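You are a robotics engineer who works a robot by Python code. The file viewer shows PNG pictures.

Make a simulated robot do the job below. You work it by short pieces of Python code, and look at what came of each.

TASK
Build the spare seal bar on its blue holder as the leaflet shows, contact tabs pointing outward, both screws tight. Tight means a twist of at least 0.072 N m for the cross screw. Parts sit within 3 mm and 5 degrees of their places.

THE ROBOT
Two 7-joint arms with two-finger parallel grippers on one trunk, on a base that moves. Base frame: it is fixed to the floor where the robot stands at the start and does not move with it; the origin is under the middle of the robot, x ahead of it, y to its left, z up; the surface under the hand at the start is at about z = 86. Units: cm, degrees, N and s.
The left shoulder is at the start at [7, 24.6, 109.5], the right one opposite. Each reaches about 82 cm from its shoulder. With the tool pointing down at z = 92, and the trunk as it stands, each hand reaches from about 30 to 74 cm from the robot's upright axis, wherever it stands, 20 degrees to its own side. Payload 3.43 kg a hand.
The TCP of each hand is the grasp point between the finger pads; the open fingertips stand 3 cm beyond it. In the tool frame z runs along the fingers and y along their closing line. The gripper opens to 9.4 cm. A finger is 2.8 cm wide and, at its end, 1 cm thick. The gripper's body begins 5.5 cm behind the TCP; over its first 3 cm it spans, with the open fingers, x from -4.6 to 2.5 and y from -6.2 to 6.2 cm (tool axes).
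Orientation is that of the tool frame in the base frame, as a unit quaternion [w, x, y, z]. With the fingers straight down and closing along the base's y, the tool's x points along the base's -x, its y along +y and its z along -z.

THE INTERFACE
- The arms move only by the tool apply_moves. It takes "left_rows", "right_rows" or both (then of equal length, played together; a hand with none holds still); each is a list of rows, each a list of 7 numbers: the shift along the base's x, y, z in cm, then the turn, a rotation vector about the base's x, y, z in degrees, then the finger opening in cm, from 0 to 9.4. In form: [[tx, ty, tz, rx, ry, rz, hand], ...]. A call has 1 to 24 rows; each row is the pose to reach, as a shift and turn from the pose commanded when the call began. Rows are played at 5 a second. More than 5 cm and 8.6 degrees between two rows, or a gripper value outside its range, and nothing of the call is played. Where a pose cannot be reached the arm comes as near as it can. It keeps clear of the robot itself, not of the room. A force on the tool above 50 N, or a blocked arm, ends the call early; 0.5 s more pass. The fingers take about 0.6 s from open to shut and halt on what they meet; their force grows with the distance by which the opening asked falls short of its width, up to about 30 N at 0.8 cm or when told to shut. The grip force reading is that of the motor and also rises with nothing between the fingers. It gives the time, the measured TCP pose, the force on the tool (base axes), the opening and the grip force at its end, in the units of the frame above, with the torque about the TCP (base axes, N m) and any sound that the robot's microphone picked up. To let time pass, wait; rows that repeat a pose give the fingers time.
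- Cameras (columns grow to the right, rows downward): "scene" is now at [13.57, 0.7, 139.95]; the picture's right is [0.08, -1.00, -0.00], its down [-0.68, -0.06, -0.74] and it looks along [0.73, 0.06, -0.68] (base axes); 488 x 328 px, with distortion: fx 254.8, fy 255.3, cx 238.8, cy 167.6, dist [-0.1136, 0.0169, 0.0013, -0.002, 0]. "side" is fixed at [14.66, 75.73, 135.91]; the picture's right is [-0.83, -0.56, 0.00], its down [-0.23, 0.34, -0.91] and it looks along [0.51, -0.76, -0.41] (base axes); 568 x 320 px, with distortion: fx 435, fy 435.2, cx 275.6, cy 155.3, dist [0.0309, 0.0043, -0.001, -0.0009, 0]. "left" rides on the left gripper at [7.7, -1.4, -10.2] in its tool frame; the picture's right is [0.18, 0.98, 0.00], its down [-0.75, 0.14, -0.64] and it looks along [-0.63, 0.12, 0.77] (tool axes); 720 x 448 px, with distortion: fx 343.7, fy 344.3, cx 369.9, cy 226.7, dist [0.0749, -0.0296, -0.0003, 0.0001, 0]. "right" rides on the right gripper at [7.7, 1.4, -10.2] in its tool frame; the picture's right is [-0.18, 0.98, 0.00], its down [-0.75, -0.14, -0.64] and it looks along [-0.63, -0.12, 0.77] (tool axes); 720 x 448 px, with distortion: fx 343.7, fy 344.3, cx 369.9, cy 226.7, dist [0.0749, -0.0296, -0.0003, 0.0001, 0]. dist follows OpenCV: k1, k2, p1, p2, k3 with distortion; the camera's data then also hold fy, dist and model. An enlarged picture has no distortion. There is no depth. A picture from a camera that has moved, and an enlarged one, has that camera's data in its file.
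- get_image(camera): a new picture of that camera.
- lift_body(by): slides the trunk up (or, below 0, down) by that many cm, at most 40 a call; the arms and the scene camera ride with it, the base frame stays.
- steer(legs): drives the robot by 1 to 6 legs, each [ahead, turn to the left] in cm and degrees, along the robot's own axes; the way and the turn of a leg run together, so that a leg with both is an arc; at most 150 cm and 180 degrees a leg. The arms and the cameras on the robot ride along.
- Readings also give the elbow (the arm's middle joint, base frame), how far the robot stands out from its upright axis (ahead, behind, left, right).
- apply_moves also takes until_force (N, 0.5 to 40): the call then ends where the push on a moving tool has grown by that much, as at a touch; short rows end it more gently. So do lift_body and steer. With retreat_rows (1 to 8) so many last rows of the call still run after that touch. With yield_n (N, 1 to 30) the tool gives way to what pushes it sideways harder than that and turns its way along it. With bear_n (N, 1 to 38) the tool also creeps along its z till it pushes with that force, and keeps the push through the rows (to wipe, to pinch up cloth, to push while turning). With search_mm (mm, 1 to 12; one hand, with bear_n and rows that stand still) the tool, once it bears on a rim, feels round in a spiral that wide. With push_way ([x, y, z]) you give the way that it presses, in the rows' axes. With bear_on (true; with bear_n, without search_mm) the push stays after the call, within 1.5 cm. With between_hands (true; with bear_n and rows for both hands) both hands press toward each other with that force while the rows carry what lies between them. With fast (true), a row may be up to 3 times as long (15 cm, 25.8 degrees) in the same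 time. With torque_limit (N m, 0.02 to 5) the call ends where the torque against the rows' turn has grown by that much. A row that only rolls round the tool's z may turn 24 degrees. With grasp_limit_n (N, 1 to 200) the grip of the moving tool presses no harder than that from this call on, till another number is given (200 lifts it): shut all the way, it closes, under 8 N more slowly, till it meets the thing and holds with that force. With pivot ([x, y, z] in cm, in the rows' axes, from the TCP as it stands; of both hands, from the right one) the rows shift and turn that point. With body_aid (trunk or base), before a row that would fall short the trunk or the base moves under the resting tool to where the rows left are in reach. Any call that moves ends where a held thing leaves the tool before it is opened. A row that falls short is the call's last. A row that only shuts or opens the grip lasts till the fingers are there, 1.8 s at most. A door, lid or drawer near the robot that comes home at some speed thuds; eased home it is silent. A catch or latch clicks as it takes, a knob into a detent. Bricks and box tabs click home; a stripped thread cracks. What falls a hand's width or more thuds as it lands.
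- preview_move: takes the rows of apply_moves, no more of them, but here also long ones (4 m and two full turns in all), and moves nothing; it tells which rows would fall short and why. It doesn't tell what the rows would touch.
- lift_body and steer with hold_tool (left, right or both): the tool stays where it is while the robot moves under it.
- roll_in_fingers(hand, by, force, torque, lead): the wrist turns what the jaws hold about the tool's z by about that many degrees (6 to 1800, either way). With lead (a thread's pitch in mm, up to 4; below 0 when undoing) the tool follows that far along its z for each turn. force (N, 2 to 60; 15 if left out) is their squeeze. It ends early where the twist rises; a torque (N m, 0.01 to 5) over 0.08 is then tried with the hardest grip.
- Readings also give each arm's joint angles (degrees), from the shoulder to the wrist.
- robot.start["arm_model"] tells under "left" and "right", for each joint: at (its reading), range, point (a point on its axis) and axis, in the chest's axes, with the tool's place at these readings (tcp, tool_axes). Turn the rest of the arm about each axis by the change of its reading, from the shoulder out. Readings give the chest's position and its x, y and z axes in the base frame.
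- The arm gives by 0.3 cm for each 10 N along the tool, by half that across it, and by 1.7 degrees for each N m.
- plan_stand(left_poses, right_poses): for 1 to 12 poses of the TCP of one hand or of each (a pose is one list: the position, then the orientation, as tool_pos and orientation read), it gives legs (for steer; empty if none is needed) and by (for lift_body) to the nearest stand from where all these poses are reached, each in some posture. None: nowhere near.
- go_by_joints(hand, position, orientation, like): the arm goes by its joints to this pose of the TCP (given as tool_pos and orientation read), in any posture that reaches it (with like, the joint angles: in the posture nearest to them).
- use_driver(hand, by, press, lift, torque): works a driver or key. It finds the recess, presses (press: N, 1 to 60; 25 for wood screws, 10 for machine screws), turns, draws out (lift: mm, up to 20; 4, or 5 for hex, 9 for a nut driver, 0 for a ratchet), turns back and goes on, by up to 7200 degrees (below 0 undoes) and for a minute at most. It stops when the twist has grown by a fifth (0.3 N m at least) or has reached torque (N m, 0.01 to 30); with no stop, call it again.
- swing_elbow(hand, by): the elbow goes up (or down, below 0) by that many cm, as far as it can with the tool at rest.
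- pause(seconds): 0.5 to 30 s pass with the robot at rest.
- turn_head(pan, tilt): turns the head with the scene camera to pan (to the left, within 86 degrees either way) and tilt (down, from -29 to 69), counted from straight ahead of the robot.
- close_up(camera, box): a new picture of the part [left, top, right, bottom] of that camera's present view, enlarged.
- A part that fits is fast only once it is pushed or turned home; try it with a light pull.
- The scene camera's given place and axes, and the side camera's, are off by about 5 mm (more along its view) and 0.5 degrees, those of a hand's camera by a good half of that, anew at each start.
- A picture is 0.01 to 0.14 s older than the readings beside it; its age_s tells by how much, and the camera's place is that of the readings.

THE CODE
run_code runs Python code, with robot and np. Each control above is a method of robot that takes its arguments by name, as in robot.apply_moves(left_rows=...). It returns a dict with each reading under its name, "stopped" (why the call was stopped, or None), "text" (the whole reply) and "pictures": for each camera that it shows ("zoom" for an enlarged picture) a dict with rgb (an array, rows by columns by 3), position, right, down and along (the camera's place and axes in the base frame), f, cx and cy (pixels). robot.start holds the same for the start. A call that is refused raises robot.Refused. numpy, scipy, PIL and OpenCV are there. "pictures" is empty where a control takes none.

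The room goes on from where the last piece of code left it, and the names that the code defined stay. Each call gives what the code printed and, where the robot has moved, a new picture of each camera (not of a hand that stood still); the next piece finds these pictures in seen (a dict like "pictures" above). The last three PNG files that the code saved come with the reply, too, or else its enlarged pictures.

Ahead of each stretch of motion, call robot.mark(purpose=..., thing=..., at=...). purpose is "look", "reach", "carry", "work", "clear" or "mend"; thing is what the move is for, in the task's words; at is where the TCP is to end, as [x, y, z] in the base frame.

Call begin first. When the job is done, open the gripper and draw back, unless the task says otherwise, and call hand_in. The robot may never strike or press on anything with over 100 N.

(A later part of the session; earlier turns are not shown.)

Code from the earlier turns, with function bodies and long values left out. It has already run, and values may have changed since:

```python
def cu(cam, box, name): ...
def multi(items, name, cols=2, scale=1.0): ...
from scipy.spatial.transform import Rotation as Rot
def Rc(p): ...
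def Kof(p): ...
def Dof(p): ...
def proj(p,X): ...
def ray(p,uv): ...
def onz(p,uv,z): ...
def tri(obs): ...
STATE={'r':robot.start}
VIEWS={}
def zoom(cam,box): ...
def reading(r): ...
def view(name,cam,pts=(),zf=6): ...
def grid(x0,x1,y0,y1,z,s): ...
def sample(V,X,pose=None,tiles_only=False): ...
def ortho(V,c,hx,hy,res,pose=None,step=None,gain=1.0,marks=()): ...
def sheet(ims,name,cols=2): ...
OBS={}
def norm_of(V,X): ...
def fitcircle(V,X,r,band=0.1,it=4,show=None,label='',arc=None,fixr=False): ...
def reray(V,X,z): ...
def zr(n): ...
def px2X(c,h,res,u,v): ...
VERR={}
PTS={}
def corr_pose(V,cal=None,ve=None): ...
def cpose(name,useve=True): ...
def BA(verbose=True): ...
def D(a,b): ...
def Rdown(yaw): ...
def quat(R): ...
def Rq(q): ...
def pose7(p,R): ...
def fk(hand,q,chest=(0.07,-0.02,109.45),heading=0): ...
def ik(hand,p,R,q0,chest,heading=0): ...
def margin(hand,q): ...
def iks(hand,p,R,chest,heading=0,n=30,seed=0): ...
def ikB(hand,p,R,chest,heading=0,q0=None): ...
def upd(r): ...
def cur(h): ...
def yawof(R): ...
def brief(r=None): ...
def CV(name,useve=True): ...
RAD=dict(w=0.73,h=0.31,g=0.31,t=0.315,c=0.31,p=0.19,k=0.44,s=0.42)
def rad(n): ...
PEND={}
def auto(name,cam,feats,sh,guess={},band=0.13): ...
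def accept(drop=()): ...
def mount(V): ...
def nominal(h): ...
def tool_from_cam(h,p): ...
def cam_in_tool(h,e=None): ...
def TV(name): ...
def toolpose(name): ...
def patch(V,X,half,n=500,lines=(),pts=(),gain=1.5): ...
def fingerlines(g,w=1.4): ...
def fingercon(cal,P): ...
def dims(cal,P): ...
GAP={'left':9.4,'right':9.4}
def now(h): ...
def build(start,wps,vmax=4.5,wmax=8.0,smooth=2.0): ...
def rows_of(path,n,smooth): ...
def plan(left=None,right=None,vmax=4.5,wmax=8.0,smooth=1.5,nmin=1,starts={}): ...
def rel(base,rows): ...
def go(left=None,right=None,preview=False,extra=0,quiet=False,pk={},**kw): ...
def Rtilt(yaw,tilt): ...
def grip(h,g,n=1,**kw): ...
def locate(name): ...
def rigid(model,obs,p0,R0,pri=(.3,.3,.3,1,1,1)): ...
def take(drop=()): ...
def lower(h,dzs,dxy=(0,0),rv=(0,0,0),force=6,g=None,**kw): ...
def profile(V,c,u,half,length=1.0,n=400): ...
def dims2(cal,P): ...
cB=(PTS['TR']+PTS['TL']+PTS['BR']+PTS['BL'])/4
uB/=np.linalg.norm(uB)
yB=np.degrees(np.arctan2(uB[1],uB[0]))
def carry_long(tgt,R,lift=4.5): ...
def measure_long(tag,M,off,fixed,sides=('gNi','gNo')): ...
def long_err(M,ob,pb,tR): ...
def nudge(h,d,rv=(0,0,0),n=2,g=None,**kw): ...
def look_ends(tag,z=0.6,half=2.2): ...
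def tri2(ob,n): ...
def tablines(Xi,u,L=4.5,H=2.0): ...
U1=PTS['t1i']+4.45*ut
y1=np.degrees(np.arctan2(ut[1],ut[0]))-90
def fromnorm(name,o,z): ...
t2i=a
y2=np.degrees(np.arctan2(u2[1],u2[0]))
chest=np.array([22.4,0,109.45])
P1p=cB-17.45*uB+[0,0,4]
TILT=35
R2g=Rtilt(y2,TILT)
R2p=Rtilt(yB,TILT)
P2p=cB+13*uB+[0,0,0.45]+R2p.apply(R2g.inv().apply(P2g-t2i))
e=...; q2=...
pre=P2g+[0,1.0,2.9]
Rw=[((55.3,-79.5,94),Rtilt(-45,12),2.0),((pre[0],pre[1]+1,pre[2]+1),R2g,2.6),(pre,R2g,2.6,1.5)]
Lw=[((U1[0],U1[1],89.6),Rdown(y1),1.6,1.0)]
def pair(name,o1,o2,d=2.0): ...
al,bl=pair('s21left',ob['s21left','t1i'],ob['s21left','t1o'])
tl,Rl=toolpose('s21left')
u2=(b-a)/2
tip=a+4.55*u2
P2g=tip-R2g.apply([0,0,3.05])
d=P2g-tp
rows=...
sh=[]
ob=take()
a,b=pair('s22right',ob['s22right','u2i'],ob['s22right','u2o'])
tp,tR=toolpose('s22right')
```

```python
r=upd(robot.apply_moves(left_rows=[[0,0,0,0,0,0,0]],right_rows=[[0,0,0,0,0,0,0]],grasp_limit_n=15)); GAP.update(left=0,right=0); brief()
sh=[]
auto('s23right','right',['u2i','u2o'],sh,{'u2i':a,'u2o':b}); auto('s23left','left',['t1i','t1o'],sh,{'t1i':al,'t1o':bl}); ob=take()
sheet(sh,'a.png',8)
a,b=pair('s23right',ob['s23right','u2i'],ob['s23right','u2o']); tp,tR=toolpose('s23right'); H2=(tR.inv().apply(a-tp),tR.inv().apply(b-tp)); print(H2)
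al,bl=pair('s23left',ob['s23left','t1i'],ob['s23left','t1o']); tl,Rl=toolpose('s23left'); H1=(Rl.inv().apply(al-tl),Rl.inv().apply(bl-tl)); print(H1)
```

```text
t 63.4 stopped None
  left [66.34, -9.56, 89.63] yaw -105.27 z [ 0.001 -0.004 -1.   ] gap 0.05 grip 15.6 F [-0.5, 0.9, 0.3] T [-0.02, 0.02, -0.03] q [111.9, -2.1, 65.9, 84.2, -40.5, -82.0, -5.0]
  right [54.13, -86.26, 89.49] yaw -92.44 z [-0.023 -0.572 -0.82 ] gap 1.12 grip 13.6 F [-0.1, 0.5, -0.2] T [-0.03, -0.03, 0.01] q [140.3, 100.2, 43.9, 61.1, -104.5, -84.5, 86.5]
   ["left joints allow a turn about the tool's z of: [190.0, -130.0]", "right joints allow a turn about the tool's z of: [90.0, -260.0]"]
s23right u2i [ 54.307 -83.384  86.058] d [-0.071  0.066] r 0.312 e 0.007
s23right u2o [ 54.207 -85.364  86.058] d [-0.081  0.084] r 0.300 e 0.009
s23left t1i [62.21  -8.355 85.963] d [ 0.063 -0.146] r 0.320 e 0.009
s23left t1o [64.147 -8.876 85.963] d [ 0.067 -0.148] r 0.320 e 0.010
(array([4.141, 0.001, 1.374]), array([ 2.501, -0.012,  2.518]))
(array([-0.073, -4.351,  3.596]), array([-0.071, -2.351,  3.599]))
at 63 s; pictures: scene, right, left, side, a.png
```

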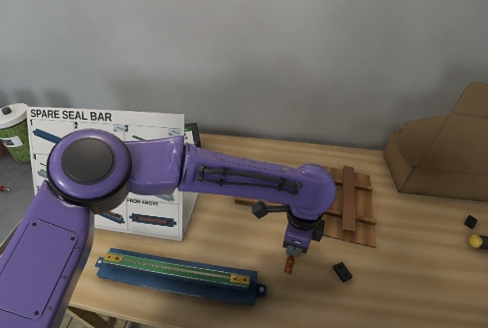

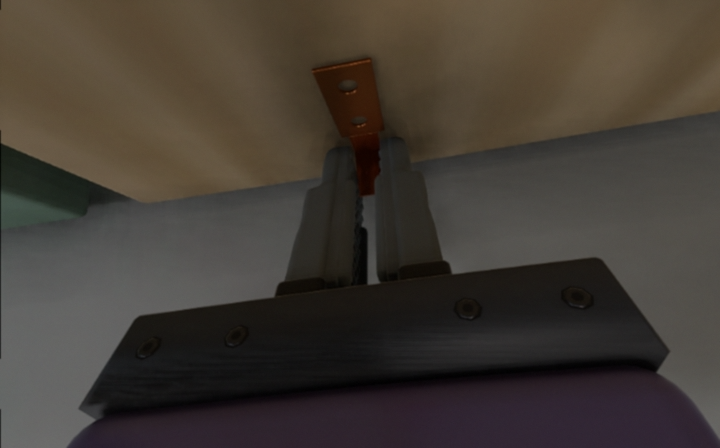

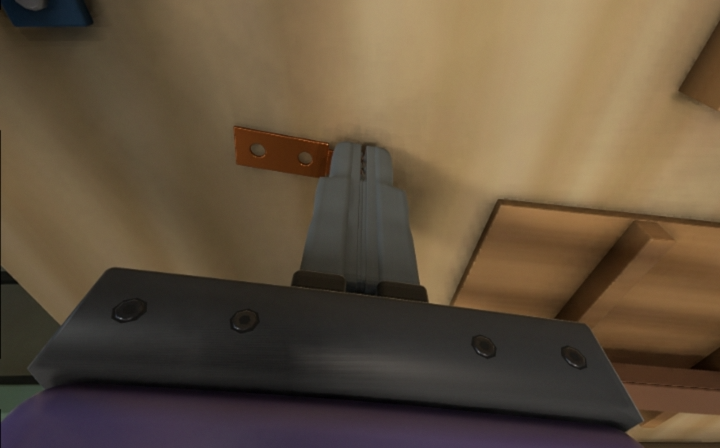

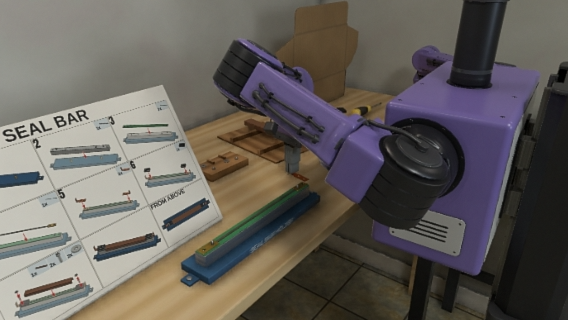

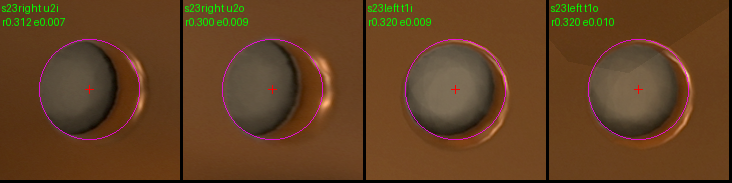

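```python
PR=cB-13*uB; PL=cB+13*uB
R1p=Rdown(yB-270); P1p=PR+[0,0,2.2]-R1p.apply(H1[0]); print(P1p)
Lw=[(tl+[0,0,5.5],Rl,0,3.0),(P1p+[0.5,-0.5,2.0],R1p,0),(P1p,R1p,0,1.5)]
Rw=[(tp+[0,1.5,5],tR,0,3.0),((59,-66,100),Rtilt(-60,TILT),0,3.0)]
st,rows=go(Lw,Rw,preview=True)
robot.mark(purpose='carry',thing='contact tab',at=[float(P1p[0]),float(P1p[1]),93.9])
r=go(Lw,Rw)
```

```text
[57.063 -1.086 95.687]
15 rows: every row is in reach
t 67.0 stopped None
  left [57.02, -1.09, 95.66] yaw 176.33 z [ 0.002 -0.002 -1.   ] gap 0.05 grip 15.5 F [-0.5, 0.0, 0.8] T [0.03, -0.02, 0.0] q [108.5, 21.2, 83.6, 116.6, -44.1, -99.4, -59.9]
  right [58.95, -66.2, 99.93] yaw -60.20 z [ 0.281 -0.498 -0.821] gap 1.14 grip 13.4 F [-0.2, -0.2, 0.2] T [-0.01, 0.02, 0.0] q [142.8, 116.4, 63.9, 110.3, -91.6, -118.7, 87.3]
   ["left joints allow a turn about the tool's z of: [150.0, -300.0]", "right joints allow a turn about the tool's z of: [80.0, -260.0]"]
   left 15 rows; at [56.972 -1.01  95.677] yaw 176.32 miss [-0.09   0.076 -0.01 ] [-0.198 -0.268  0.009]
   right 15 rows; at [ 58.992 -66.102 100.11 ] yaw -60.18 miss [-0.008 -0.102  0.11 ] [ 0.158  0.154 -0.176]
at 67 s; pictures: scene, right, left, side
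```

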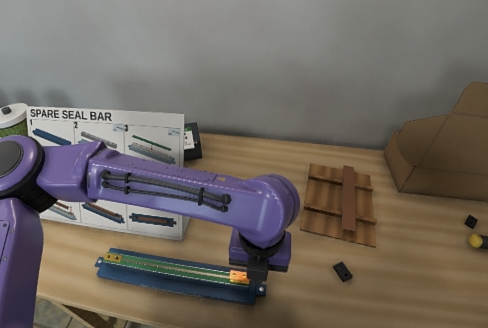

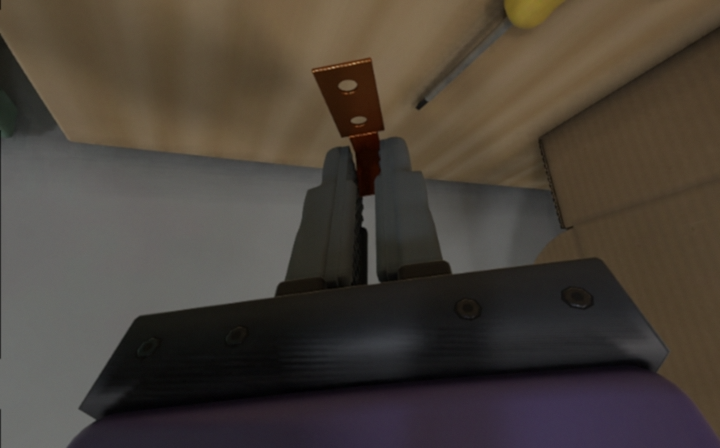

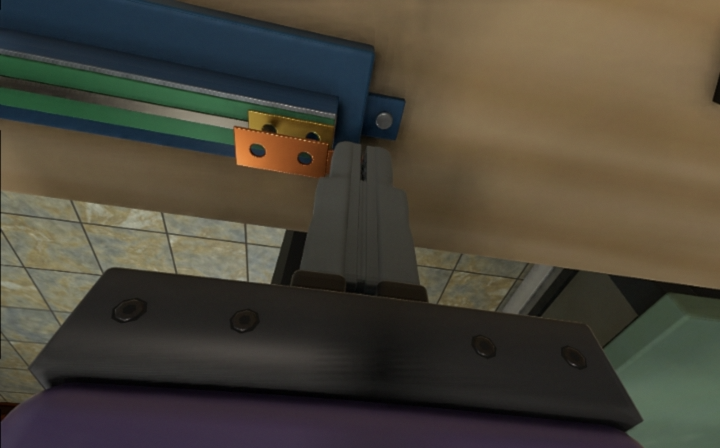

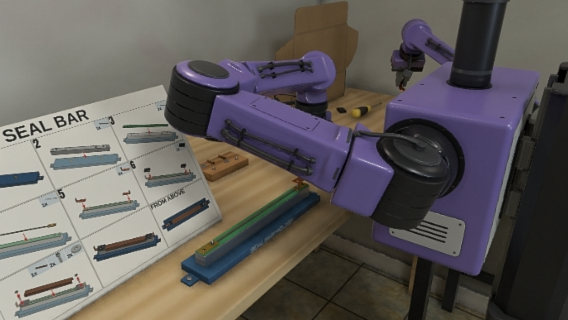

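```python
def measure_small(tag,h,Hs,end,names=('t1i','t1o'),fixed=('c1a','c1b','kL'),side=False,others=()):
    sh=[]; k='kR' if end<0 else 'kL'
    auto(tag+'scene','scene',list(fixed),sh); accept(); locate(tag+'scene')
    for hh in (h,)+tuple(others):
        auto(tag+hh,hh,[k],sh); 
        if (tag+hh,k) in PEND: accept(); locate(tag+hh)
    tp,tR=toolpose(tag+h); Gs={n:tp+tR.apply(x) for n,x in zip(names,Hs)}
    for c in ('scene',h)+tuple(others)+(('side',) if side else ()): auto(tag+c,c,list(names),sh,Gs)
    sheet(sh,'a.png',8); return take()
def small_err(ob,end,names=('t1i','t1o')):
    a=tri2(ob,names[0]); b=tri2(ob,names[1]); ea=a-(cB+13*end*uB); eb=b-(cB+15*end*uB)
    d=(b-a)*end; yaw=np.degrees(np.arctan2(d[1],d[0]))-yB
    print('inner',ea,'outer',eb,'yaw %.2f'%yaw,'len %.3f'%np.linalg.norm(b-a)); return ea,eb,yaw
ob=measure_small('s24','left',H1,-1)
ea,eb,yw=small_err(ob,-1)
print(pair('s24left',ob['s24left','t1i'],ob['s24left','t1o'])[0]-PR)
view('s24right','right',[(69,-76,87),(70,-70,87)])
```

```text
s24scene c1a [ 62.983 -20.163  86.793] d [-0.014 -0.015] r 0.302 e 0.007
s24scene c1b [ 61.213 -21.066  86.782] d [-0.003 -0.01 ] r 0.300 e 0.005
s24scene kL [59.278 34.892 86.687] d [ 0.002 -0.019] r 0.443 e 0.010
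locate s24scene [-0.001  0.004  0.004  0.005 -0.003  0.012] res 0.005712089812868617
s24left kR [56.987 -2.375 86.688] d [0.038 0.037] r 0.489 e 0.005
locate s24left [-0.024 -0.026  0.012 -0.018  0.019  0.005] res 0.0022929797097558774
s24scene t1i [57.175  3.303 92.081] d [0.008 0.01 ] r 0.320 e 0.007
s24scene t1o [57.051  1.308 92.084] d [0.011 0.011] r 0.323 e 0.008
s24left t1i [57.158  3.333 92.081] d [-0.009  0.04 ] r 0.346 e 0.003
s24left t1o [57.024  1.326 92.084] d [-0.017  0.029] r 0.338 e 0.004
inner [-0.101  0.053  2.212] outer [-0.101  0.05   2.222] yaw 0.01 len 2.003
[-0.07   0.051  2.264]
at 67 s; pictures: a.png
```

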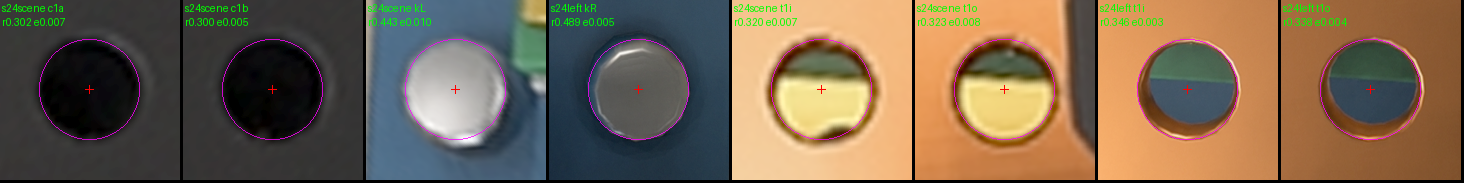

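```python
r=nudge('left',(0.09,-0.05,-0.9),n=2)
ob=measure_small('s25','left',H1,-1)
ea,eb,yw=small_err(ob,-1)
```

```text
t 67.9 stopped None
  left [57.18, -1.23, 94.77] yaw 176.33 z [ 0.002 -0.002 -1.   ] gap 0.05 grip 15.7 F [-0.3, -0.4, -0.5] T [-0.01, -0.01, -0.01] q [107.6, 20.9, 82.9, 116.5, -45.6, -98.4, -60.0]
  right [58.96, -66.19, 99.94] yaw -60.14 z [ 0.283 -0.495 -0.822] gap 1.14 grip 13.2 F [-0.4, 0.6, -0.6] T [-0.01, -0.01, -0.03] q [142.8, 116.4, 63.9, 110.2, -91.6, -118.7, 87.3]
   ["left joints allow a turn about the tool's z of: [150.0, -300.0]"]
   cam-based [57.057 -1.146 94.778] yaw 176.39 [ 0.003 -0.002 -1.   ]
s25scene c1a [ 62.983 -20.152  86.793] d [-0.014 -0.004] r 0.295 e 0.007
s25scene c1b [ 61.216 -21.057  86.782] d [-0.    -0.002] r 0.300 e 0.007
s25scene kL [59.265 34.902 86.687] d [-0.01 -0.01] r 0.442 e 0.014
locate s25scene [ 0.     0.002  0.003  0.004 -0.005 -0.002] res 0.006695130631184672
s25left kR [57.041 -2.369 86.688] d [0.093 0.043] r 0.488 e 0.004
locate s25left [-0.059 -0.03   0.027 -0.02   0.044  0.005] res 0.00504896965926674
s25scene t1i [57.222  3.182 91.205] d [0.022 0.024] r 0.330 e 0.003
s25scene t1o [57.103  1.188 91.206] d [0.027 0.026] r 0.331 e 0.004
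s25left t1i [57.198  3.178 91.205] d [-0.002  0.02 ] r 0.328 e 0.008
s25left t1o [57.059  1.189 91.206] d [-0.017  0.027] r 0.336 e 0.008
inner [-0.059 -0.085  1.336] outer [-0.057 -0.08   1.358] yaw 0.04 len 1.996
at 68 s; pictures: scene, left, side, a.png
```

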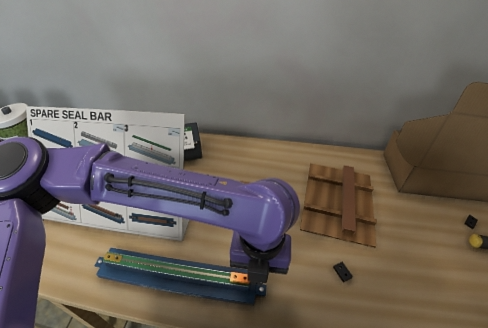

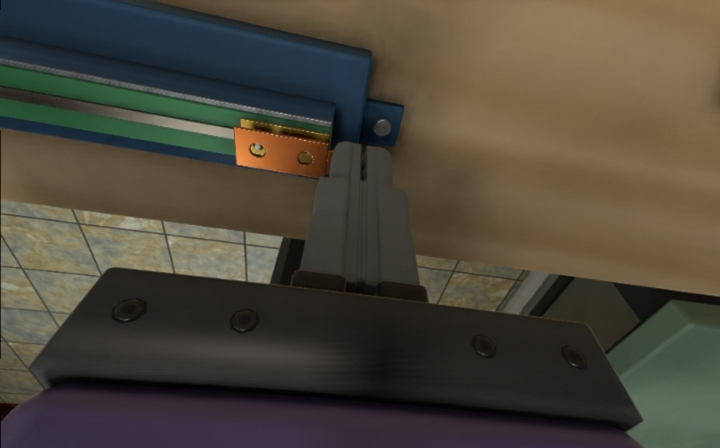

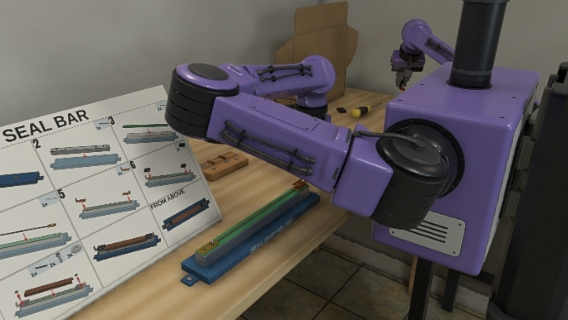

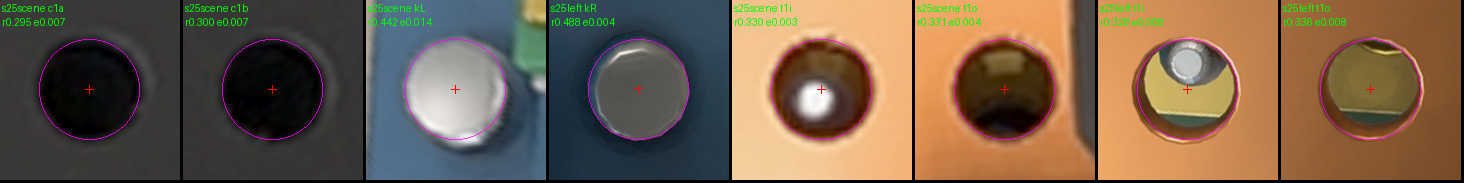

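```python
r=lower('left',[0.2,0.4,0.6,0.75,0.87,0.97],dxy=(0.04,0.07),force=3.5)
ob=measure_small('s26','left',H1,-1)
ea,eb,yw=small_err(ob,-1)
```

```text
t 69.4 stopped None
  left [57.06, -1.13, 94.17] yaw 176.33 z [ 0.002 -0.002 -1.   ] gap 0.05 grip 15.4 F [-0.4, -0.1, 1.0] T [0.0, 0.0, 0.03] q [105.7, 21.0, 82.8, 116.8, -47.6, -98.6, -59.5]
  right [58.95, -66.19, 99.95] yaw -60.07 z [ 0.282 -0.496 -0.821] gap 1.14 grip 13.0 F [-0.4, 0.9, 0.0] T [0.0, 0.0, 0.02] q [144.1, 116.9, 62.9, 110.3, -92.0, -119.1, 87.1]
   ["left joints allow a turn about the tool's z of: [150.0, -300.0]"]
   cam-based [57.025 -1.167 93.873] yaw 176.39 [ 0.004 -0.002 -1.   ]
s26scene c1a [ 62.988 -20.162  86.793] d [-0.009 -0.014] r 0.299 e 0.006
s26scene c1b [ 61.22  -21.065  86.782] d [ 0.004 -0.01 ] r 0.297 e 0.005
s26scene kL [59.264 34.904 86.687] d [-0.012 -0.008] r 0.443 e 0.014
locate s26scene [ 0.004  0.004 -0.006  0.007 -0.004 -0.006] res 0.006693315574621382
s26left kR [56.965 -2.479 86.688] d [ 0.017 -0.068] r 0.435 e 0.007
locate s26left [-0.013  0.053  0.     0.03   0.008 -0.015] res 0.004139292732312861
s26scene t1i [57.31   3.266 90.271] d [0.085 0.032] r 0.337 e 0.005
s26scene t1o [57.179  1.273 90.271] d [0.077 0.036] r 0.335 e 0.006
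s26left t1i [57.208  3.279 90.271] d [-0.017  0.045] r 0.349 e 0.006
s26left t1o [57.082  1.269 90.271] d [-0.019  0.031] r 0.338 e 0.008
inner [-0.004 -0.006  0.481] outer [-0.003 -0.001  0.475] yaw 0.00 len 1.995
at 69 s; pictures: scene, left, side, a.png
```

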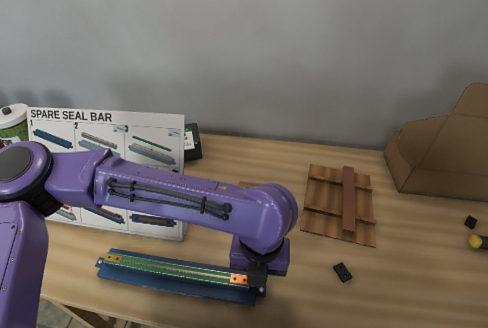

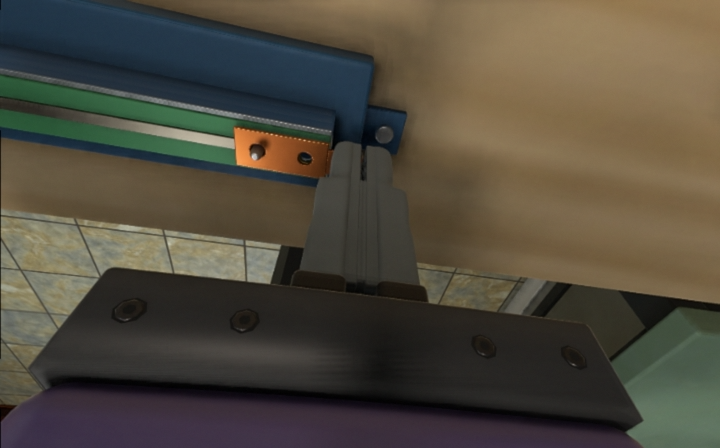

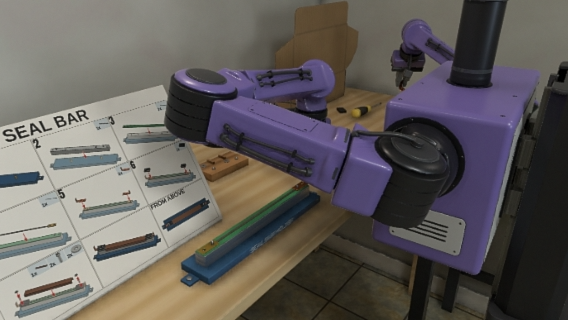

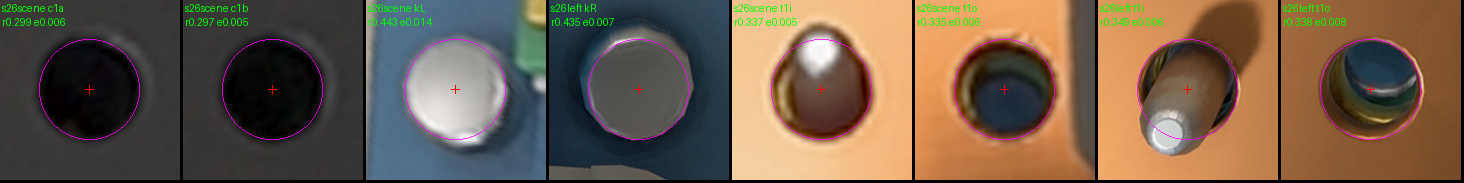

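```python
c1=(PTS['c1a']+PTS['c1b'])/2; uc=PTS['c1a']-PTS['c1b']; uc[2]=0; uc/=np.linalg.norm(uc); yc=np.degrees(np.arctan2(uc[1],uc[0]))-180; print(c1,yc)
wc=np.array([-uc[1],uc[0],0])
for n in('s0right','s2scene'): print(n,'width',profile(CV(n),c1,uc,1.8,0.6),'length',profile(CV(n),c1+0.7*wc,wc,2.6,0.4))
robot.mark(purpose='clear',thing='contact tab',at=[57.05,-1.15,97])
r=grip('left',1.2)
tl,Rl=now('left')
Lw=[(tl+[0,0,3.8],Rl,1.2,2.0),((c1[0]-0.5,c1[1]+2,96.5),Rdown(yc),3.6),((c1[0],c1[1],91.6),Rdown(yc),3.6,2.5)]
st,rows=go(Lw,preview=True)
robot.mark(purpose='reach',thing='black clamp',at=[float(c1[0]),float(c1[1]),89.1])
r=go(Lw)
sh=[]
auto('s27left','left',['c1a','c1b'],sh); ob=take()
a,b=pair('s27left',ob['s27left','c1a'],ob['s27left','c1b']); print(a,b)
auto('s27scene','scene',['kL','kR','w1'],sh); accept(); locate('s27scene')
auto('s27scene','scene',['t1o'],sh,{'t1o':cB-15*uB+[0,0,0.45]}); take()
sheet(sh,'a.png',8)
```

```text
[ 62.106 -20.602  86.788] -152.99365952830567
s0right width [(-1.349, 0.35), (-1.214, 0.63), (1.186, 0.35), (1.232, 1.03)] length [(-1.987, 1.09), (1.961, 0.61), (2.261, 1.04), (2.535, 0.29)]
s2scene width [(-1.232, 0.84), (1.159, 0.39), (1.241, 0.63), (1.611, 0.36), (1.674, 1.28)] length [(-1.987, 1.17), (1.948, 0.3), (2.001, 0.3), (2.17, 0.63), (2.339, 0.39), (2.47, 0.43)]
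t 69.9 stopped None
  left [57.0, -1.12, 93.89] yaw 176.33 z [ 0.002 -0.002 -1.   ] gap 1.16 grip 0.2 F [0.6, -0.2, 0.3] T [-0.01, 0.01, 0.0] q [105.6, 21.1, 82.7, 116.9, -47.8, -98.5, -59.6]
  right [58.95, -66.18, 99.94] yaw -60.14 z [ 0.283 -0.495 -0.822] gap 1.14 grip 13.0 F [-0.3, -0.1, -0.3] T [-0.03, -0.02, -0.02] q [144.2, 116.9, 62.9, 110.3, -92.0, -119.1, 87.1]
   ["left joints allow a turn about the tool's z of: [150.0, -300.0]"]
10 rows: every row is in reach
t 72.8 stopped None
  left [62.17, -20.72, 91.69] yaw -153.07 z [-0.001  0.004 -1.   ] gap 3.55 grip 0.1 F [-0.5, -0.5, -0.6] T [-0.01, -0.01, -0.01] q [105.3, -21.0, 76.2, 64.3, -39.5, -95.5, -42.8]
  right [58.95, -66.19, 99.93] yaw -60.14 z [ 0.283 -0.495 -0.822] gap 1.14 grip 13.2 F [-0.8, 1.0, -0.6] T [0.01, 0.0, 0.0] q [144.2, 116.7, 63.0, 110.3, -91.8, -119.4, 87.3]
   ["left joints allow a turn about the tool's z of: [140.0, -30.0]"]
   left 10 rows; at [ 62.169 -20.646  91.556] yaw -153.00 miss [ 0.063 -0.045 -0.044] [ 0.289  0.18  -0.002]
s27left c1a [ 63.025 -20.179  86.793] d [ 0.028 -0.031] r 0.317 e 0.005
s27left c1b [ 61.24  -21.08   86.782] d [ 0.025 -0.024] r 0.313 e 0.008
[ 63.003 -20.194  86.736] [ 61.217 -21.094  86.736]
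s27scene kL [59.689 35.134 86.687] d [0.413 0.223] r 0.412 e 0.016
s27scene kR [56.913 -2.423 86.688] d [-0.036 -0.012] r 0.438 e 0.008
s27scene w1 [85.281  3.374 88.028] d [0.176 0.251] r 0.750 e 0.022
locate s27scene [ 0.002  0.034 -0.048 -0.213  0.078  0.275] res 0.31986537213325383
s27scene t1o [57.02   1.224 90.341] d [-0.121 -0.041] r 0.315 e 0.007
at 73 s; pictures: scene, left, side, a.png
```

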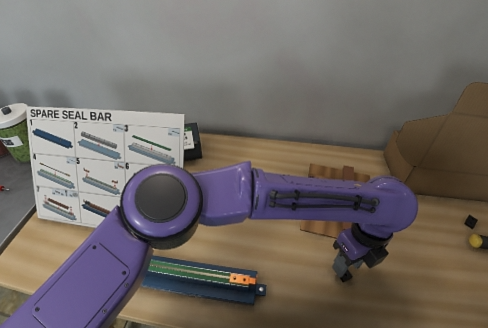

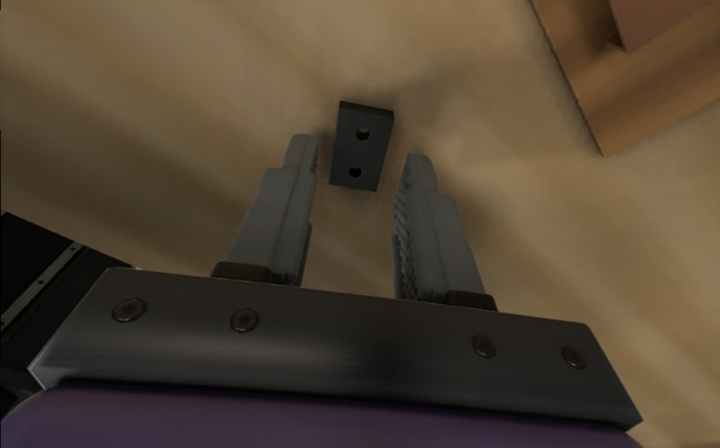

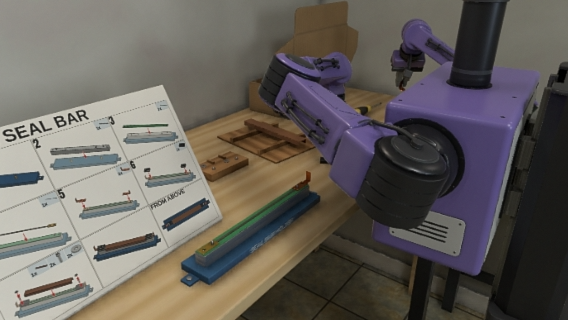

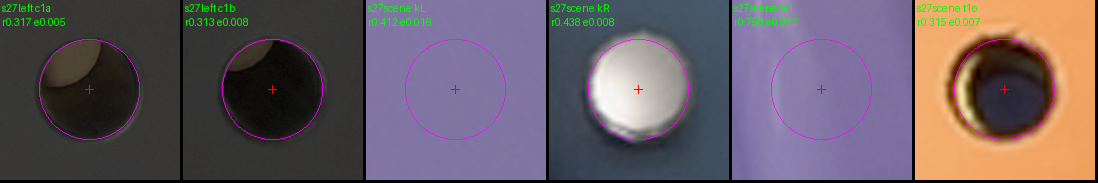

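```python
OBS.pop(('s27scene','kL')); OBS.pop(('s27scene','w1')); VERR.pop('s27scene')
def build(start,wps,vmax=4.5,wmax=8.0,smooth=2.0):
    P=[np.array(start[0],float)]; Rr=[start[1]]; G=[start[2]]; T=[0.]
    for w in wps:
        p=np.array(w[0],float); v=(w[3] if len(w)>3 else None) or vmax
        ang=np.degrees((w[1]*Rr[-1].inv()).magnitude())
        T.append(T[-1]+max(np.linalg.norm(p-P[-1])/v,ang/(wmax*min(1,v/2)),abs(w[2]-G[-1])/3.0,w[4] if len(w)>4 else 0.05)); P.append(p); Rr.append(w[1]); G.append(w[2])
    return np.array(T),np.array(P),Rot.concatenate(Rr),np.array(G)
tl,Rl=toolpose('s27left'); cc=(a+b)/2
d=np.r_[cc[:2],cc[2]-0.8+0.17+3.05]-tl; print(d)
r=lower('left',[-d[2]*k for k in(0.2,0.4,0.6,0.8,0.93,1.0)],dxy=d[:2],force=4)
r=grip('left',0,grasp_limit_n=15)
sh=[]
auto('s28left','left',['c1a','c1b'],sh,{'c1a':a,'c1b':b}); ob=take(); sheet(sh,'a.png',8)
a,b=pair('s28left',ob['s28left','c1a'],ob['s28left','c1b']); tl,Rl=toolpose('s28left'); HC1=(Rl.inv().apply(b-tl),Rl.inv().apply(a-tl)); print(HC1)
```

```text
[-0.059  0.002 -2.4  ]
t 74.4 stopped None
  left [62.19, -20.78, 89.38] yaw -153.07 z [-0.001  0.004 -1.   ] gap 3.55 grip 0.1 F [0.3, 0.1, -0.5] T [-0.05, 0.02, 0.03] q [103.2, -21.8, 74.1, 63.7, -41.5, -92.7, -44.0]
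  right [58.95, -66.18, 99.94] yaw -60.14 z [ 0.283 -0.495 -0.822] gap 1.14 grip 13.0 F [0.1, 0.4, 0.0] T [0.03, -0.02, -0.04] q [144.2, 116.7, 63.0, 110.3, -91.8, -119.4, 87.3]
   ["left joints allow a turn about the tool's z of: [140.0, -20.0]"]
   cam-based [ 62.252 -20.671  89.11 ] yaw -153.01 [-0.001  0.005 -1.   ]
t 75.6 stopped None
  left [62.15, -20.62, 89.29] yaw -153.07 z [-0.001  0.004 -1.   ] gap 2.48 grip 15.5 F [-0.5, 0.1, -0.2] T [-0.01, 0.01, 0.01] q [103.3, -21.7, 74.1, 64.1, -41.5, -92.6, -43.9]
  right [58.95, -66.18, 99.95] yaw -60.14 z [ 0.283 -0.495 -0.822] gap 1.14 grip 13.4 F [0.6, -0.2, 0.2] T [0.02, -0.02, 0.01] q [144.2, 116.7, 63.0, 110.3, -91.8, -119.4, 87.3]
   ["left joints allow a turn about the tool's z of: [140.0, -20.0]"]
s28left c1a [ 62.937 -20.145  86.736] d [-0.066  0.048] r 0.321 e 0.005
s28left c1b [ 61.132 -21.056  86.736] d [-0.086  0.039] r 0.324 e 0.005
(array([-0.978, -0.008,  2.374]), array([1.022, 0.   , 2.373]))
at 76 s; pictures: scene, left, side, a.png
```

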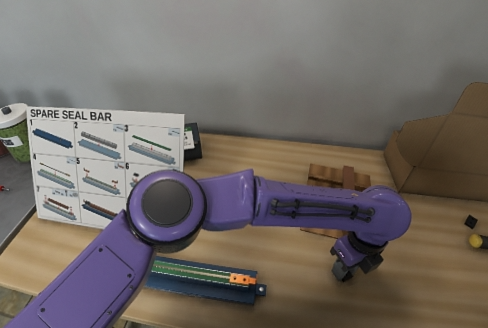

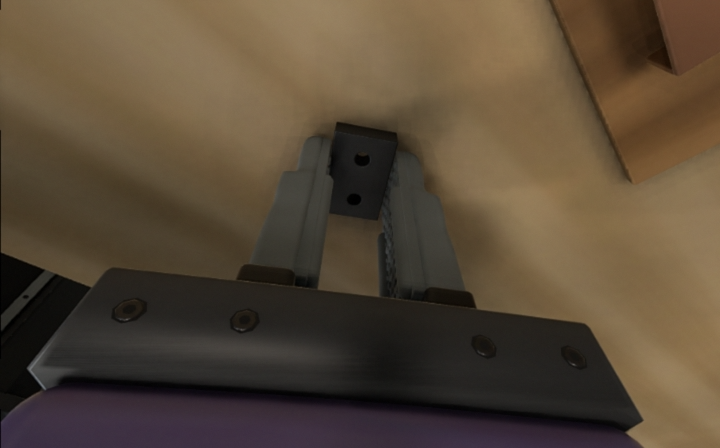

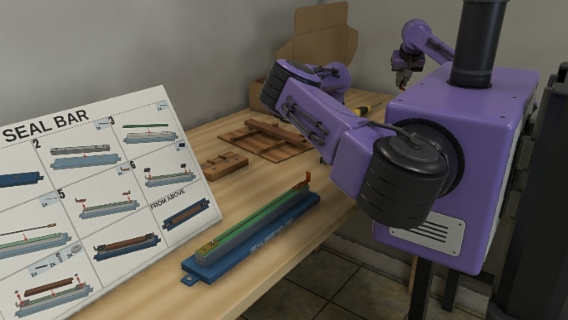

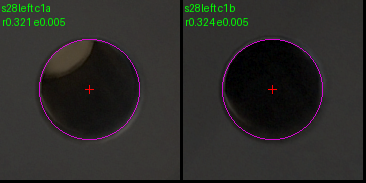

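```python
tl,Rl=now('left'); tp,tR=now('right')
RLe=Rdown(yB-180)
LW=(np.array([59,46.5,100.]),RLe)
Lw=[(tl+[0,0,6],Rl,0,3.0),((60,-8,100),Rdown(-140),0),(*LW,0),(*LW,0,None,9)]
R2p=Rtilt(yB+0.2,TILT); P2p=PL+[0,0,2.2]-R2p.apply(H2[0]); print(P2p)
Rw=[(tp,tR,0,None,2),((67,-32,104),Rtilt(8,TILT),0),((62,5,103),Rtilt(65,TILT),0),(P2p+[0,-1,2.5],R2p,0),(P2p,R2p,0,1.5)]
st,rows=go(Lw,Rw,preview=True)
print([round(np.linalg.norm(a[0]-b[0])) for a,b in zip(rows['left'],rows['right'])])
```

```text
[59.102 31.806 95.592]
28 rows: every row is in reach
[47, 46, 46, 46, 46, 46, 46, 47, 47, 48, 49, 49, 49, 49, 48, 48, 48, 48, 44, 40, 35, 31, 27, 22, 18, 16, 15, 15]
at 76 s; pictures: scene, side
```

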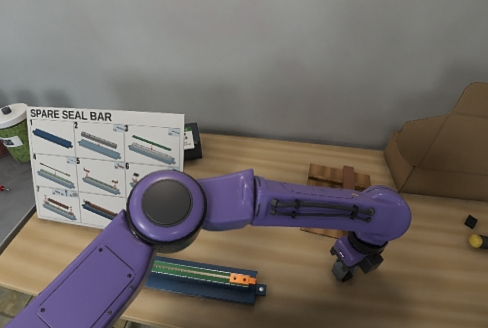

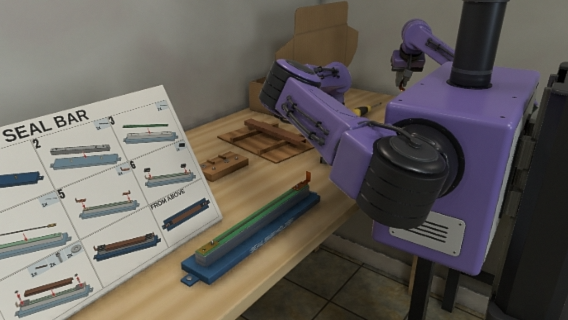

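```python
Lw=[(tl+[0,0,6],Rl,0,3.5),((60,-8,100),Rdown(-140),0),(*LW,0),(*LW,0,None,5)]
Rw=[((67,-32,104),Rtilt(8,TILT),0),((62,5,103),Rtilt(65,TILT),0),(P2p+[0,0,2.0],R2p,0)]
st,rows,n=plan(Lw,Rw,vmax=4.7,wmax=8.3); print(n,[round(np.linalg.norm(a[0]-b[0])) for a,b in zip(rows['left'],rows['right'])])
assert n<=24
robot.mark(purpose='carry',thing='contact tab',at=[float(P2p[0]),float(P2p[1]),93.8])
r=go(Lw,Rw,pk=dict(vmax=4.7,wmax=8.3))
```

```text
24 [45, 41, 39, 38, 38, 39, 39, 40, 40, 40, 40, 40, 40, 39, 39, 39, 39, 38, 34, 29, 25, 20, 16, 15]
t 81.0 stopped None
  left [58.85, 46.38, 100.05] yaw -93.56 z [ 0.004  0.001 -1.   ] gap 2.48 grip 14.7 F [0.3, 0.3, 0.1] T [-0.01, 0.01, -0.03] q [141.1, 101.1, 60.2, 117.2, -29.3, -146.7, -15.6]
  right [58.94, 31.75, 97.26] yaw 86.62 z [ 0.037  0.572 -0.819] gap 1.14 grip 13.2 F [-0.1, -0.2, -1.0] T [0.01, -0.02, -0.03] q [108.5, -19.5, 79.8, 72.1, -55.5, -52.9, 16.1]
   ["left joints allow a turn about the tool's z of: [170.0, -190.0]", "right joints allow a turn about the tool's z of: [50.0, -190.0]"]
   left 24 rows; at [ 58.621  46.513 100.032] yaw -93.53 miss [-0.379  0.013  0.032] [ 0.09  -0.257  0.162]
   right 24 rows; at [58.975 31.809 97.481] yaw 86.60 miss [-0.127  0.003 -0.111] [ 0.013 -0.114  0.09 ]
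at 81 s; pictures: scene, right, left, side
```

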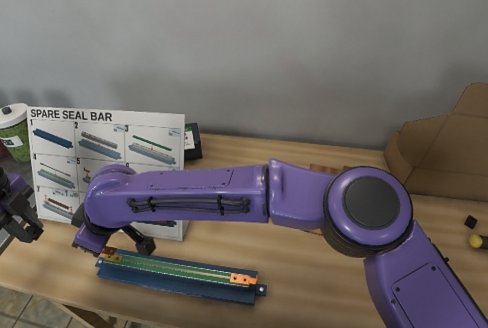

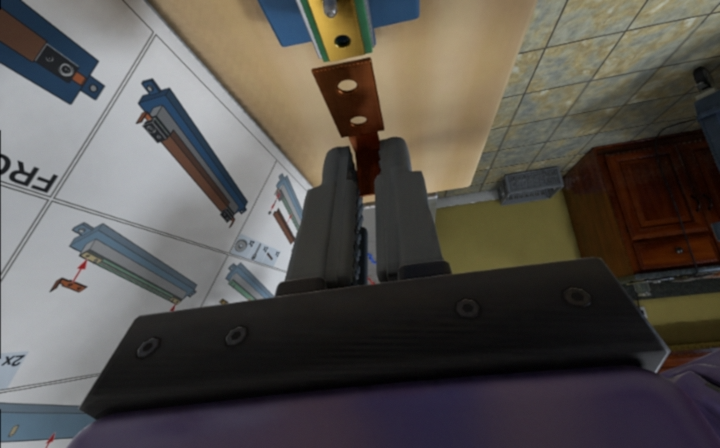

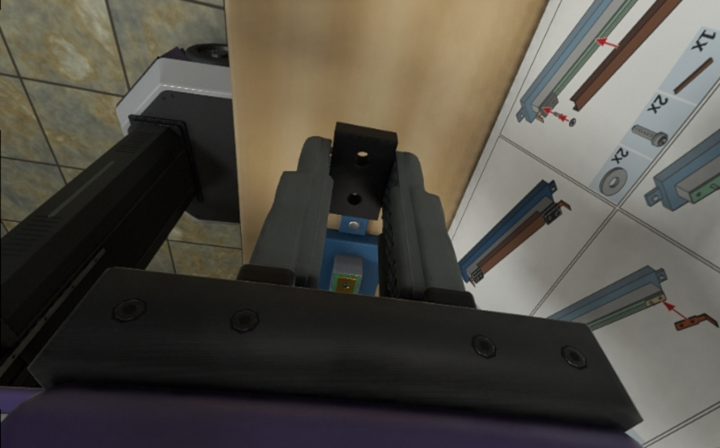

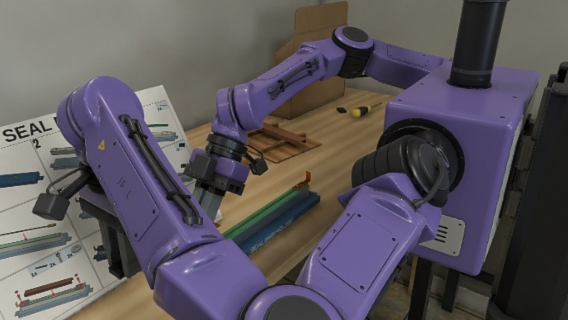

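```python
RAD.update(e=0.315)
sh=[]
Ge={'eLo':cB+15*uB+[0,0,0.33]}
auto('s29scene','scene',['kR','kL'],sh); accept(); locate('s29scene')
auto('s29left','left',['kL'],sh); accept(); locate('s29left')
auto('s29scene','scene',['eLo'],sh,Ge); auto('s29left','left',['eLo'],sh,Ge); ob=take()
E=tri2(ob,'eLo'); print('eLo',E-(cB+15*uB)); PTS['eLo']=E
auto('s29right','right',['eLo'],sh); accept(); locate('s29right')
tp,tR=toolpose('s29right'); Gs={n:tp+tR.apply(x) for n,x in zip(('u2i','u2o'),H2)}
for c in('scene','right'): auto('s29'+c,c,list(Gs),sh,Gs)
sheet(sh,'a.png',10); ob=take()
ea,eb,yw=small_err(ob,1,('u2i','u2o'))
a,b=pair('s29right',ob['s29right','u2i'],ob['s29right','u2o']); print(a-PL,tR.inv().apply(a-tp),tR.inv().apply(b-tp),H2)
```

```text
s29scene kR [56.917 -2.431 86.688] d [-0.031 -0.02 ] r 0.439 e 0.009
s29scene kL [59.285 34.898 86.687] d [ 0.009 -0.013] r 0.443 e 0.013
locate s29scene [ 0.012  0.01  -0.007 -0.01  -0.015  0.049] res 0.0033319189131522375
s29left kL [59.275 34.952 86.687] d [-0.001  0.041] r 0.433 e 0.009
locate s29left [-0.    -0.015  0.012 -0.02  -0.    -0.001] res 0.0015295177430603053
s29scene eLo [59.041 31.151 90.221] d [-0.03  -0.052] r 0.302 e 0.010
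s29left eLo [59.039 31.113 90.221] d [-0.032 -0.09 ] r 0.305 e 0.010
eLo [-0.036 -0.064  0.35 ]
s29right eLo [59.277 31.237 90.242] d [0.242 0.098] r 0.307 e 0.005
locate s29right [-0.2   -0.026 -0.054 -0.031  0.051  0.045] res 0.008422703293231266
s29scene u2i [58.588 29.067 93.919] d [-0.024 -0.115] r 0.294 e 0.010
s29scene u2o [58.719 31.    93.922] d [-0.024 -0.178] r 0.249 e 0.018
s29right u2i [58.623 29.203 93.919] d [0.011 0.021] r 0.341 e 0.004
s29right u2o [58.752 31.21  93.922] d [0.009 0.032] r 0.336 e 0.005
inner [-0.383 -0.199  4.157] outer [-0.401 -0.298  4.206] yaw 0.34 len 1.901
[-0.334 -0.076  4.084] [4.151 0.003 1.298] [ 2.512 -0.01   2.444] (array([4.141, 0.001, 1.374]), array([ 2.501, -0.012,  2.518]))
at 81 s; pictures: a.png
```

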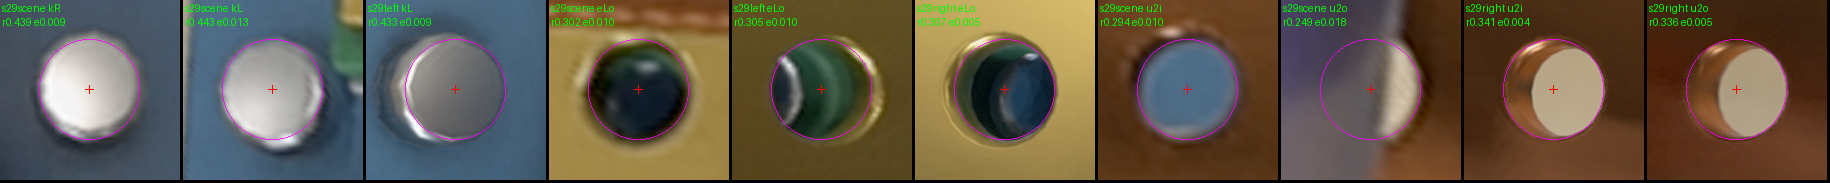

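```python
r=nudge('right',(0.36,0.14,-2.65),n=3)
def meas_tab2(tag):
    sh=[]
    auto(tag+'scene','scene',['kR','kL'],sh); accept(); locate(tag+'scene')
    auto(tag+'left','left',['kL'],sh); accept(); locate(tag+'left')
    view(tag+'right','right',[]); VERR[tag+'right']=VERR['s29right'].copy()
    tp,tR=toolpose(tag+'right'); Gs={n:tp+tR.apply(x) for n,x in zip(('u2i','u2o'),H2)}
    for c in('scene','right','left'): auto(tag+c,c,list(Gs),sh,Gs)
    X=PL+[0,0,1.05]; view(tag+'right','right',[X]); view(tag+'scene','scene',[X])
    sheet(sh,'a.png',8)
    sheet([patch(CV(tag+c),X,1.6,500,pts=[X])[0] for c in('scene','right','left')],'b.png',3)
    return take()
ob=meas_tab2('s30')
```

```text
t 82.2 stopped None
  left [58.86, 46.39, 100.04] yaw -93.56 z [ 0.004  0.001 -1.   ] gap 2.48 grip 15.4 F [0.3, -0.6, -0.2] T [0.01, -0.05, 0.0] q [141.3, 101.3, 59.7, 117.4, -30.1, -146.2, -16.1]
  right [59.31, 31.91, 94.71] yaw 86.59 z [ 0.038  0.576 -0.817] gap 1.14 grip 12.6 F [-0.1, 0.2, -0.6] T [0.01, 0.01, 0.0] q [104.8, -20.3, 77.9, 71.2, -59.3, -50.7, 15.6]
   ["right joints allow a turn about the tool's z of: [40.0, -190.0]"]
   cam-based [59.402 32.02  94.694] yaw 86.56 [ 0.038  0.575 -0.817]
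s30scene kR [56.967 -2.417 86.688] d [ 0.019 -0.006] r 0.408 e 0.007
s30scene kL [59.196 34.875 86.687] d [-0.079 -0.037] r 0.432 e 0.015
locate s30scene [-0.009 -0.003  0.015  0.053  0.002 -0.108] res 0.006725654841138328
s30left kL [59.269 34.949 86.687] d [-0.007  0.038] r 0.418 e 0.010
locate s30left [ 0.003 -0.013  0.011 -0.019 -0.003  0.002] res 0.0014444516810307175
s30scene u2i [59.151 29.346 91.123] d [ 0.104 -0.059] r 0.302 e 0.005
s30scene u2o [59.271 30.939 91.133] d [ 0.093 -0.461] r 0.298 e 0.018
s30right u2i [59.057 29.426 91.123] d [0.01  0.021] r 0.342 e 0.005
s30right u2o [59.191 31.428 91.133] d [0.013 0.028] r 0.335 e 0.006
s30left u2i [58.952 29.658 91.123] d [-0.094  0.253] r 0.287 e 0.022
s30left u2o [59.186 31.58  91.133] d [0.008 0.18 ] r 0.369 e 0.009
at 82 s; pictures: scene, right, side, a.png, b.png
```

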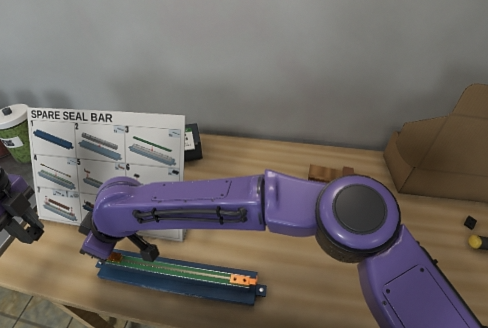

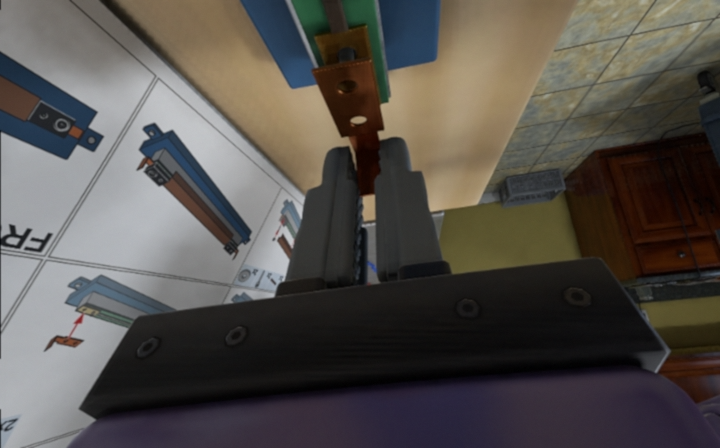

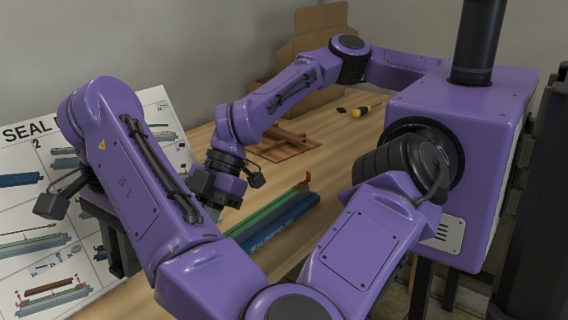

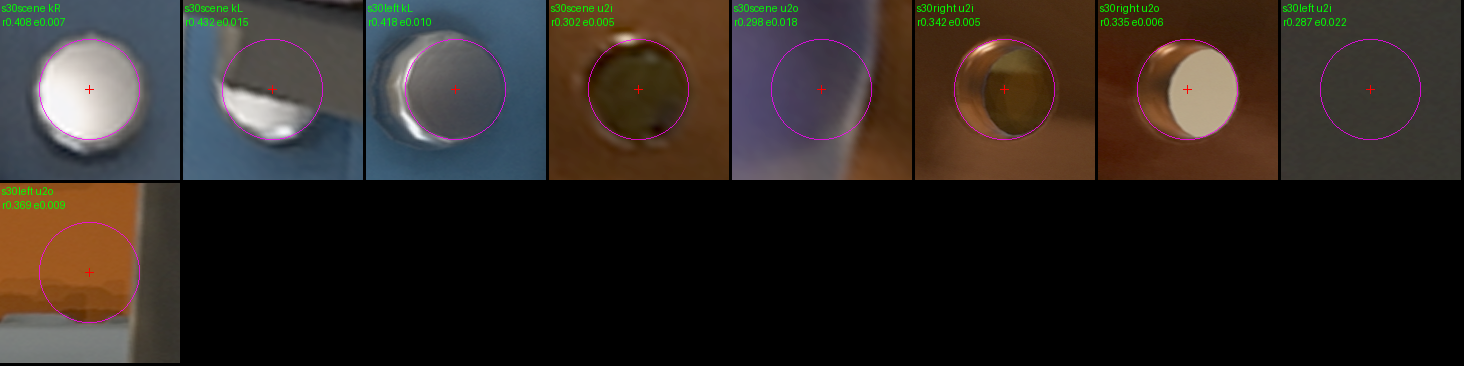

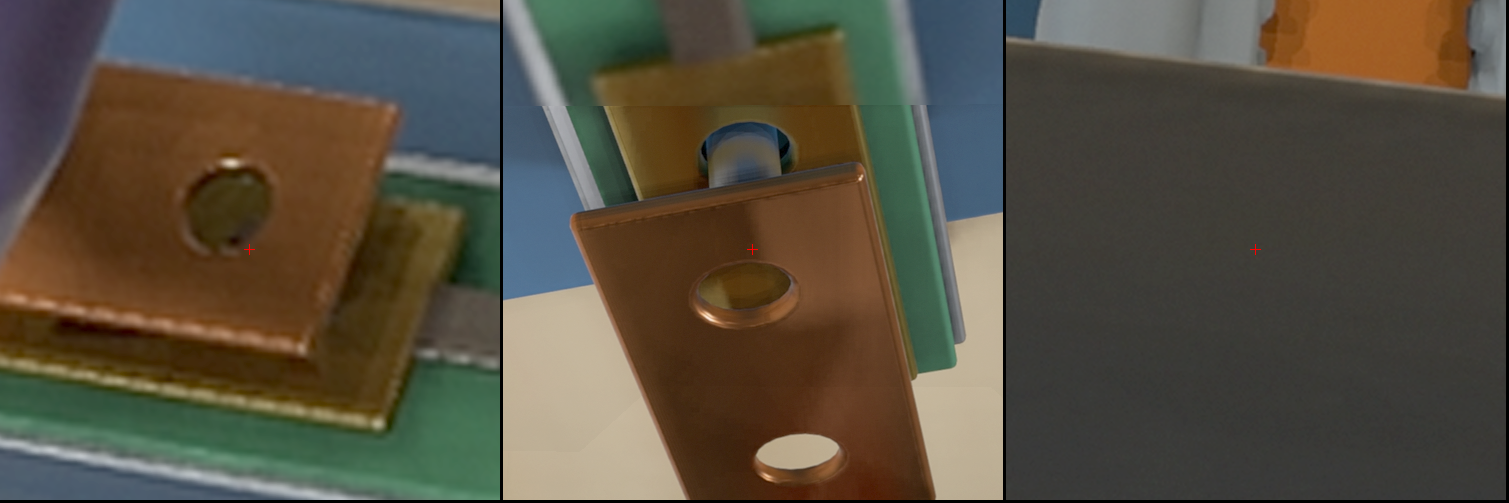

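```python
OBS.pop(('s30scene','kL')); OBS.pop(('s30scene','kR')); VERR['s30scene']=VERR['s29scene']*0.5
sh=[]
eLi=PTS['eLo']-2*uB; PTS['eLi']=eLi
view('s30right','right',[eLi-0.3*uB])
V=CV('s30right'); X,rr,e=fitcircle(V,eLi+[0.02,0,0],0.31,band=0.12,show=sh,arc=(170,370),fixr=True); print(X-eLi)
OBS['s30right','eLi']=norm_of(V,X); locate('s30right')
a=tri2({k:v for k,v in ob.items() if k[0]!='s30left'},'u2i'); print(a-PL)
a2,b2=pair('s30right',ob['s30right','u2i'],ob['s30right','u2o']); print(a2-PL,b2-PL-2*uB)
X=PL+[0,0,1.05]
circ=lambda c,r:[c+r*np.array([np.cos(t),np.sin(t),0]) for t in np.linspace(0,6.3,30)]
sheet([patch(CV('s30'+c),X,1.3,500,pts=[X],lines=[circ(PL+[0,0,.35],.25),circ(PL+[0,0,.85],.25),circ(X,.13)])[0] for c in('scene','right')]+sh,'b.png',3)
```

```text
[-0.    -0.067  0.   ]
locate s30right [-0.2    0.002 -0.024 -0.007  0.036  0.038] res 0.00917120419916784
[0.058 0.009 1.445]
[0.094 0.139 1.352] [0.102 0.138 1.352]
at 82 s; pictures: b.png
```

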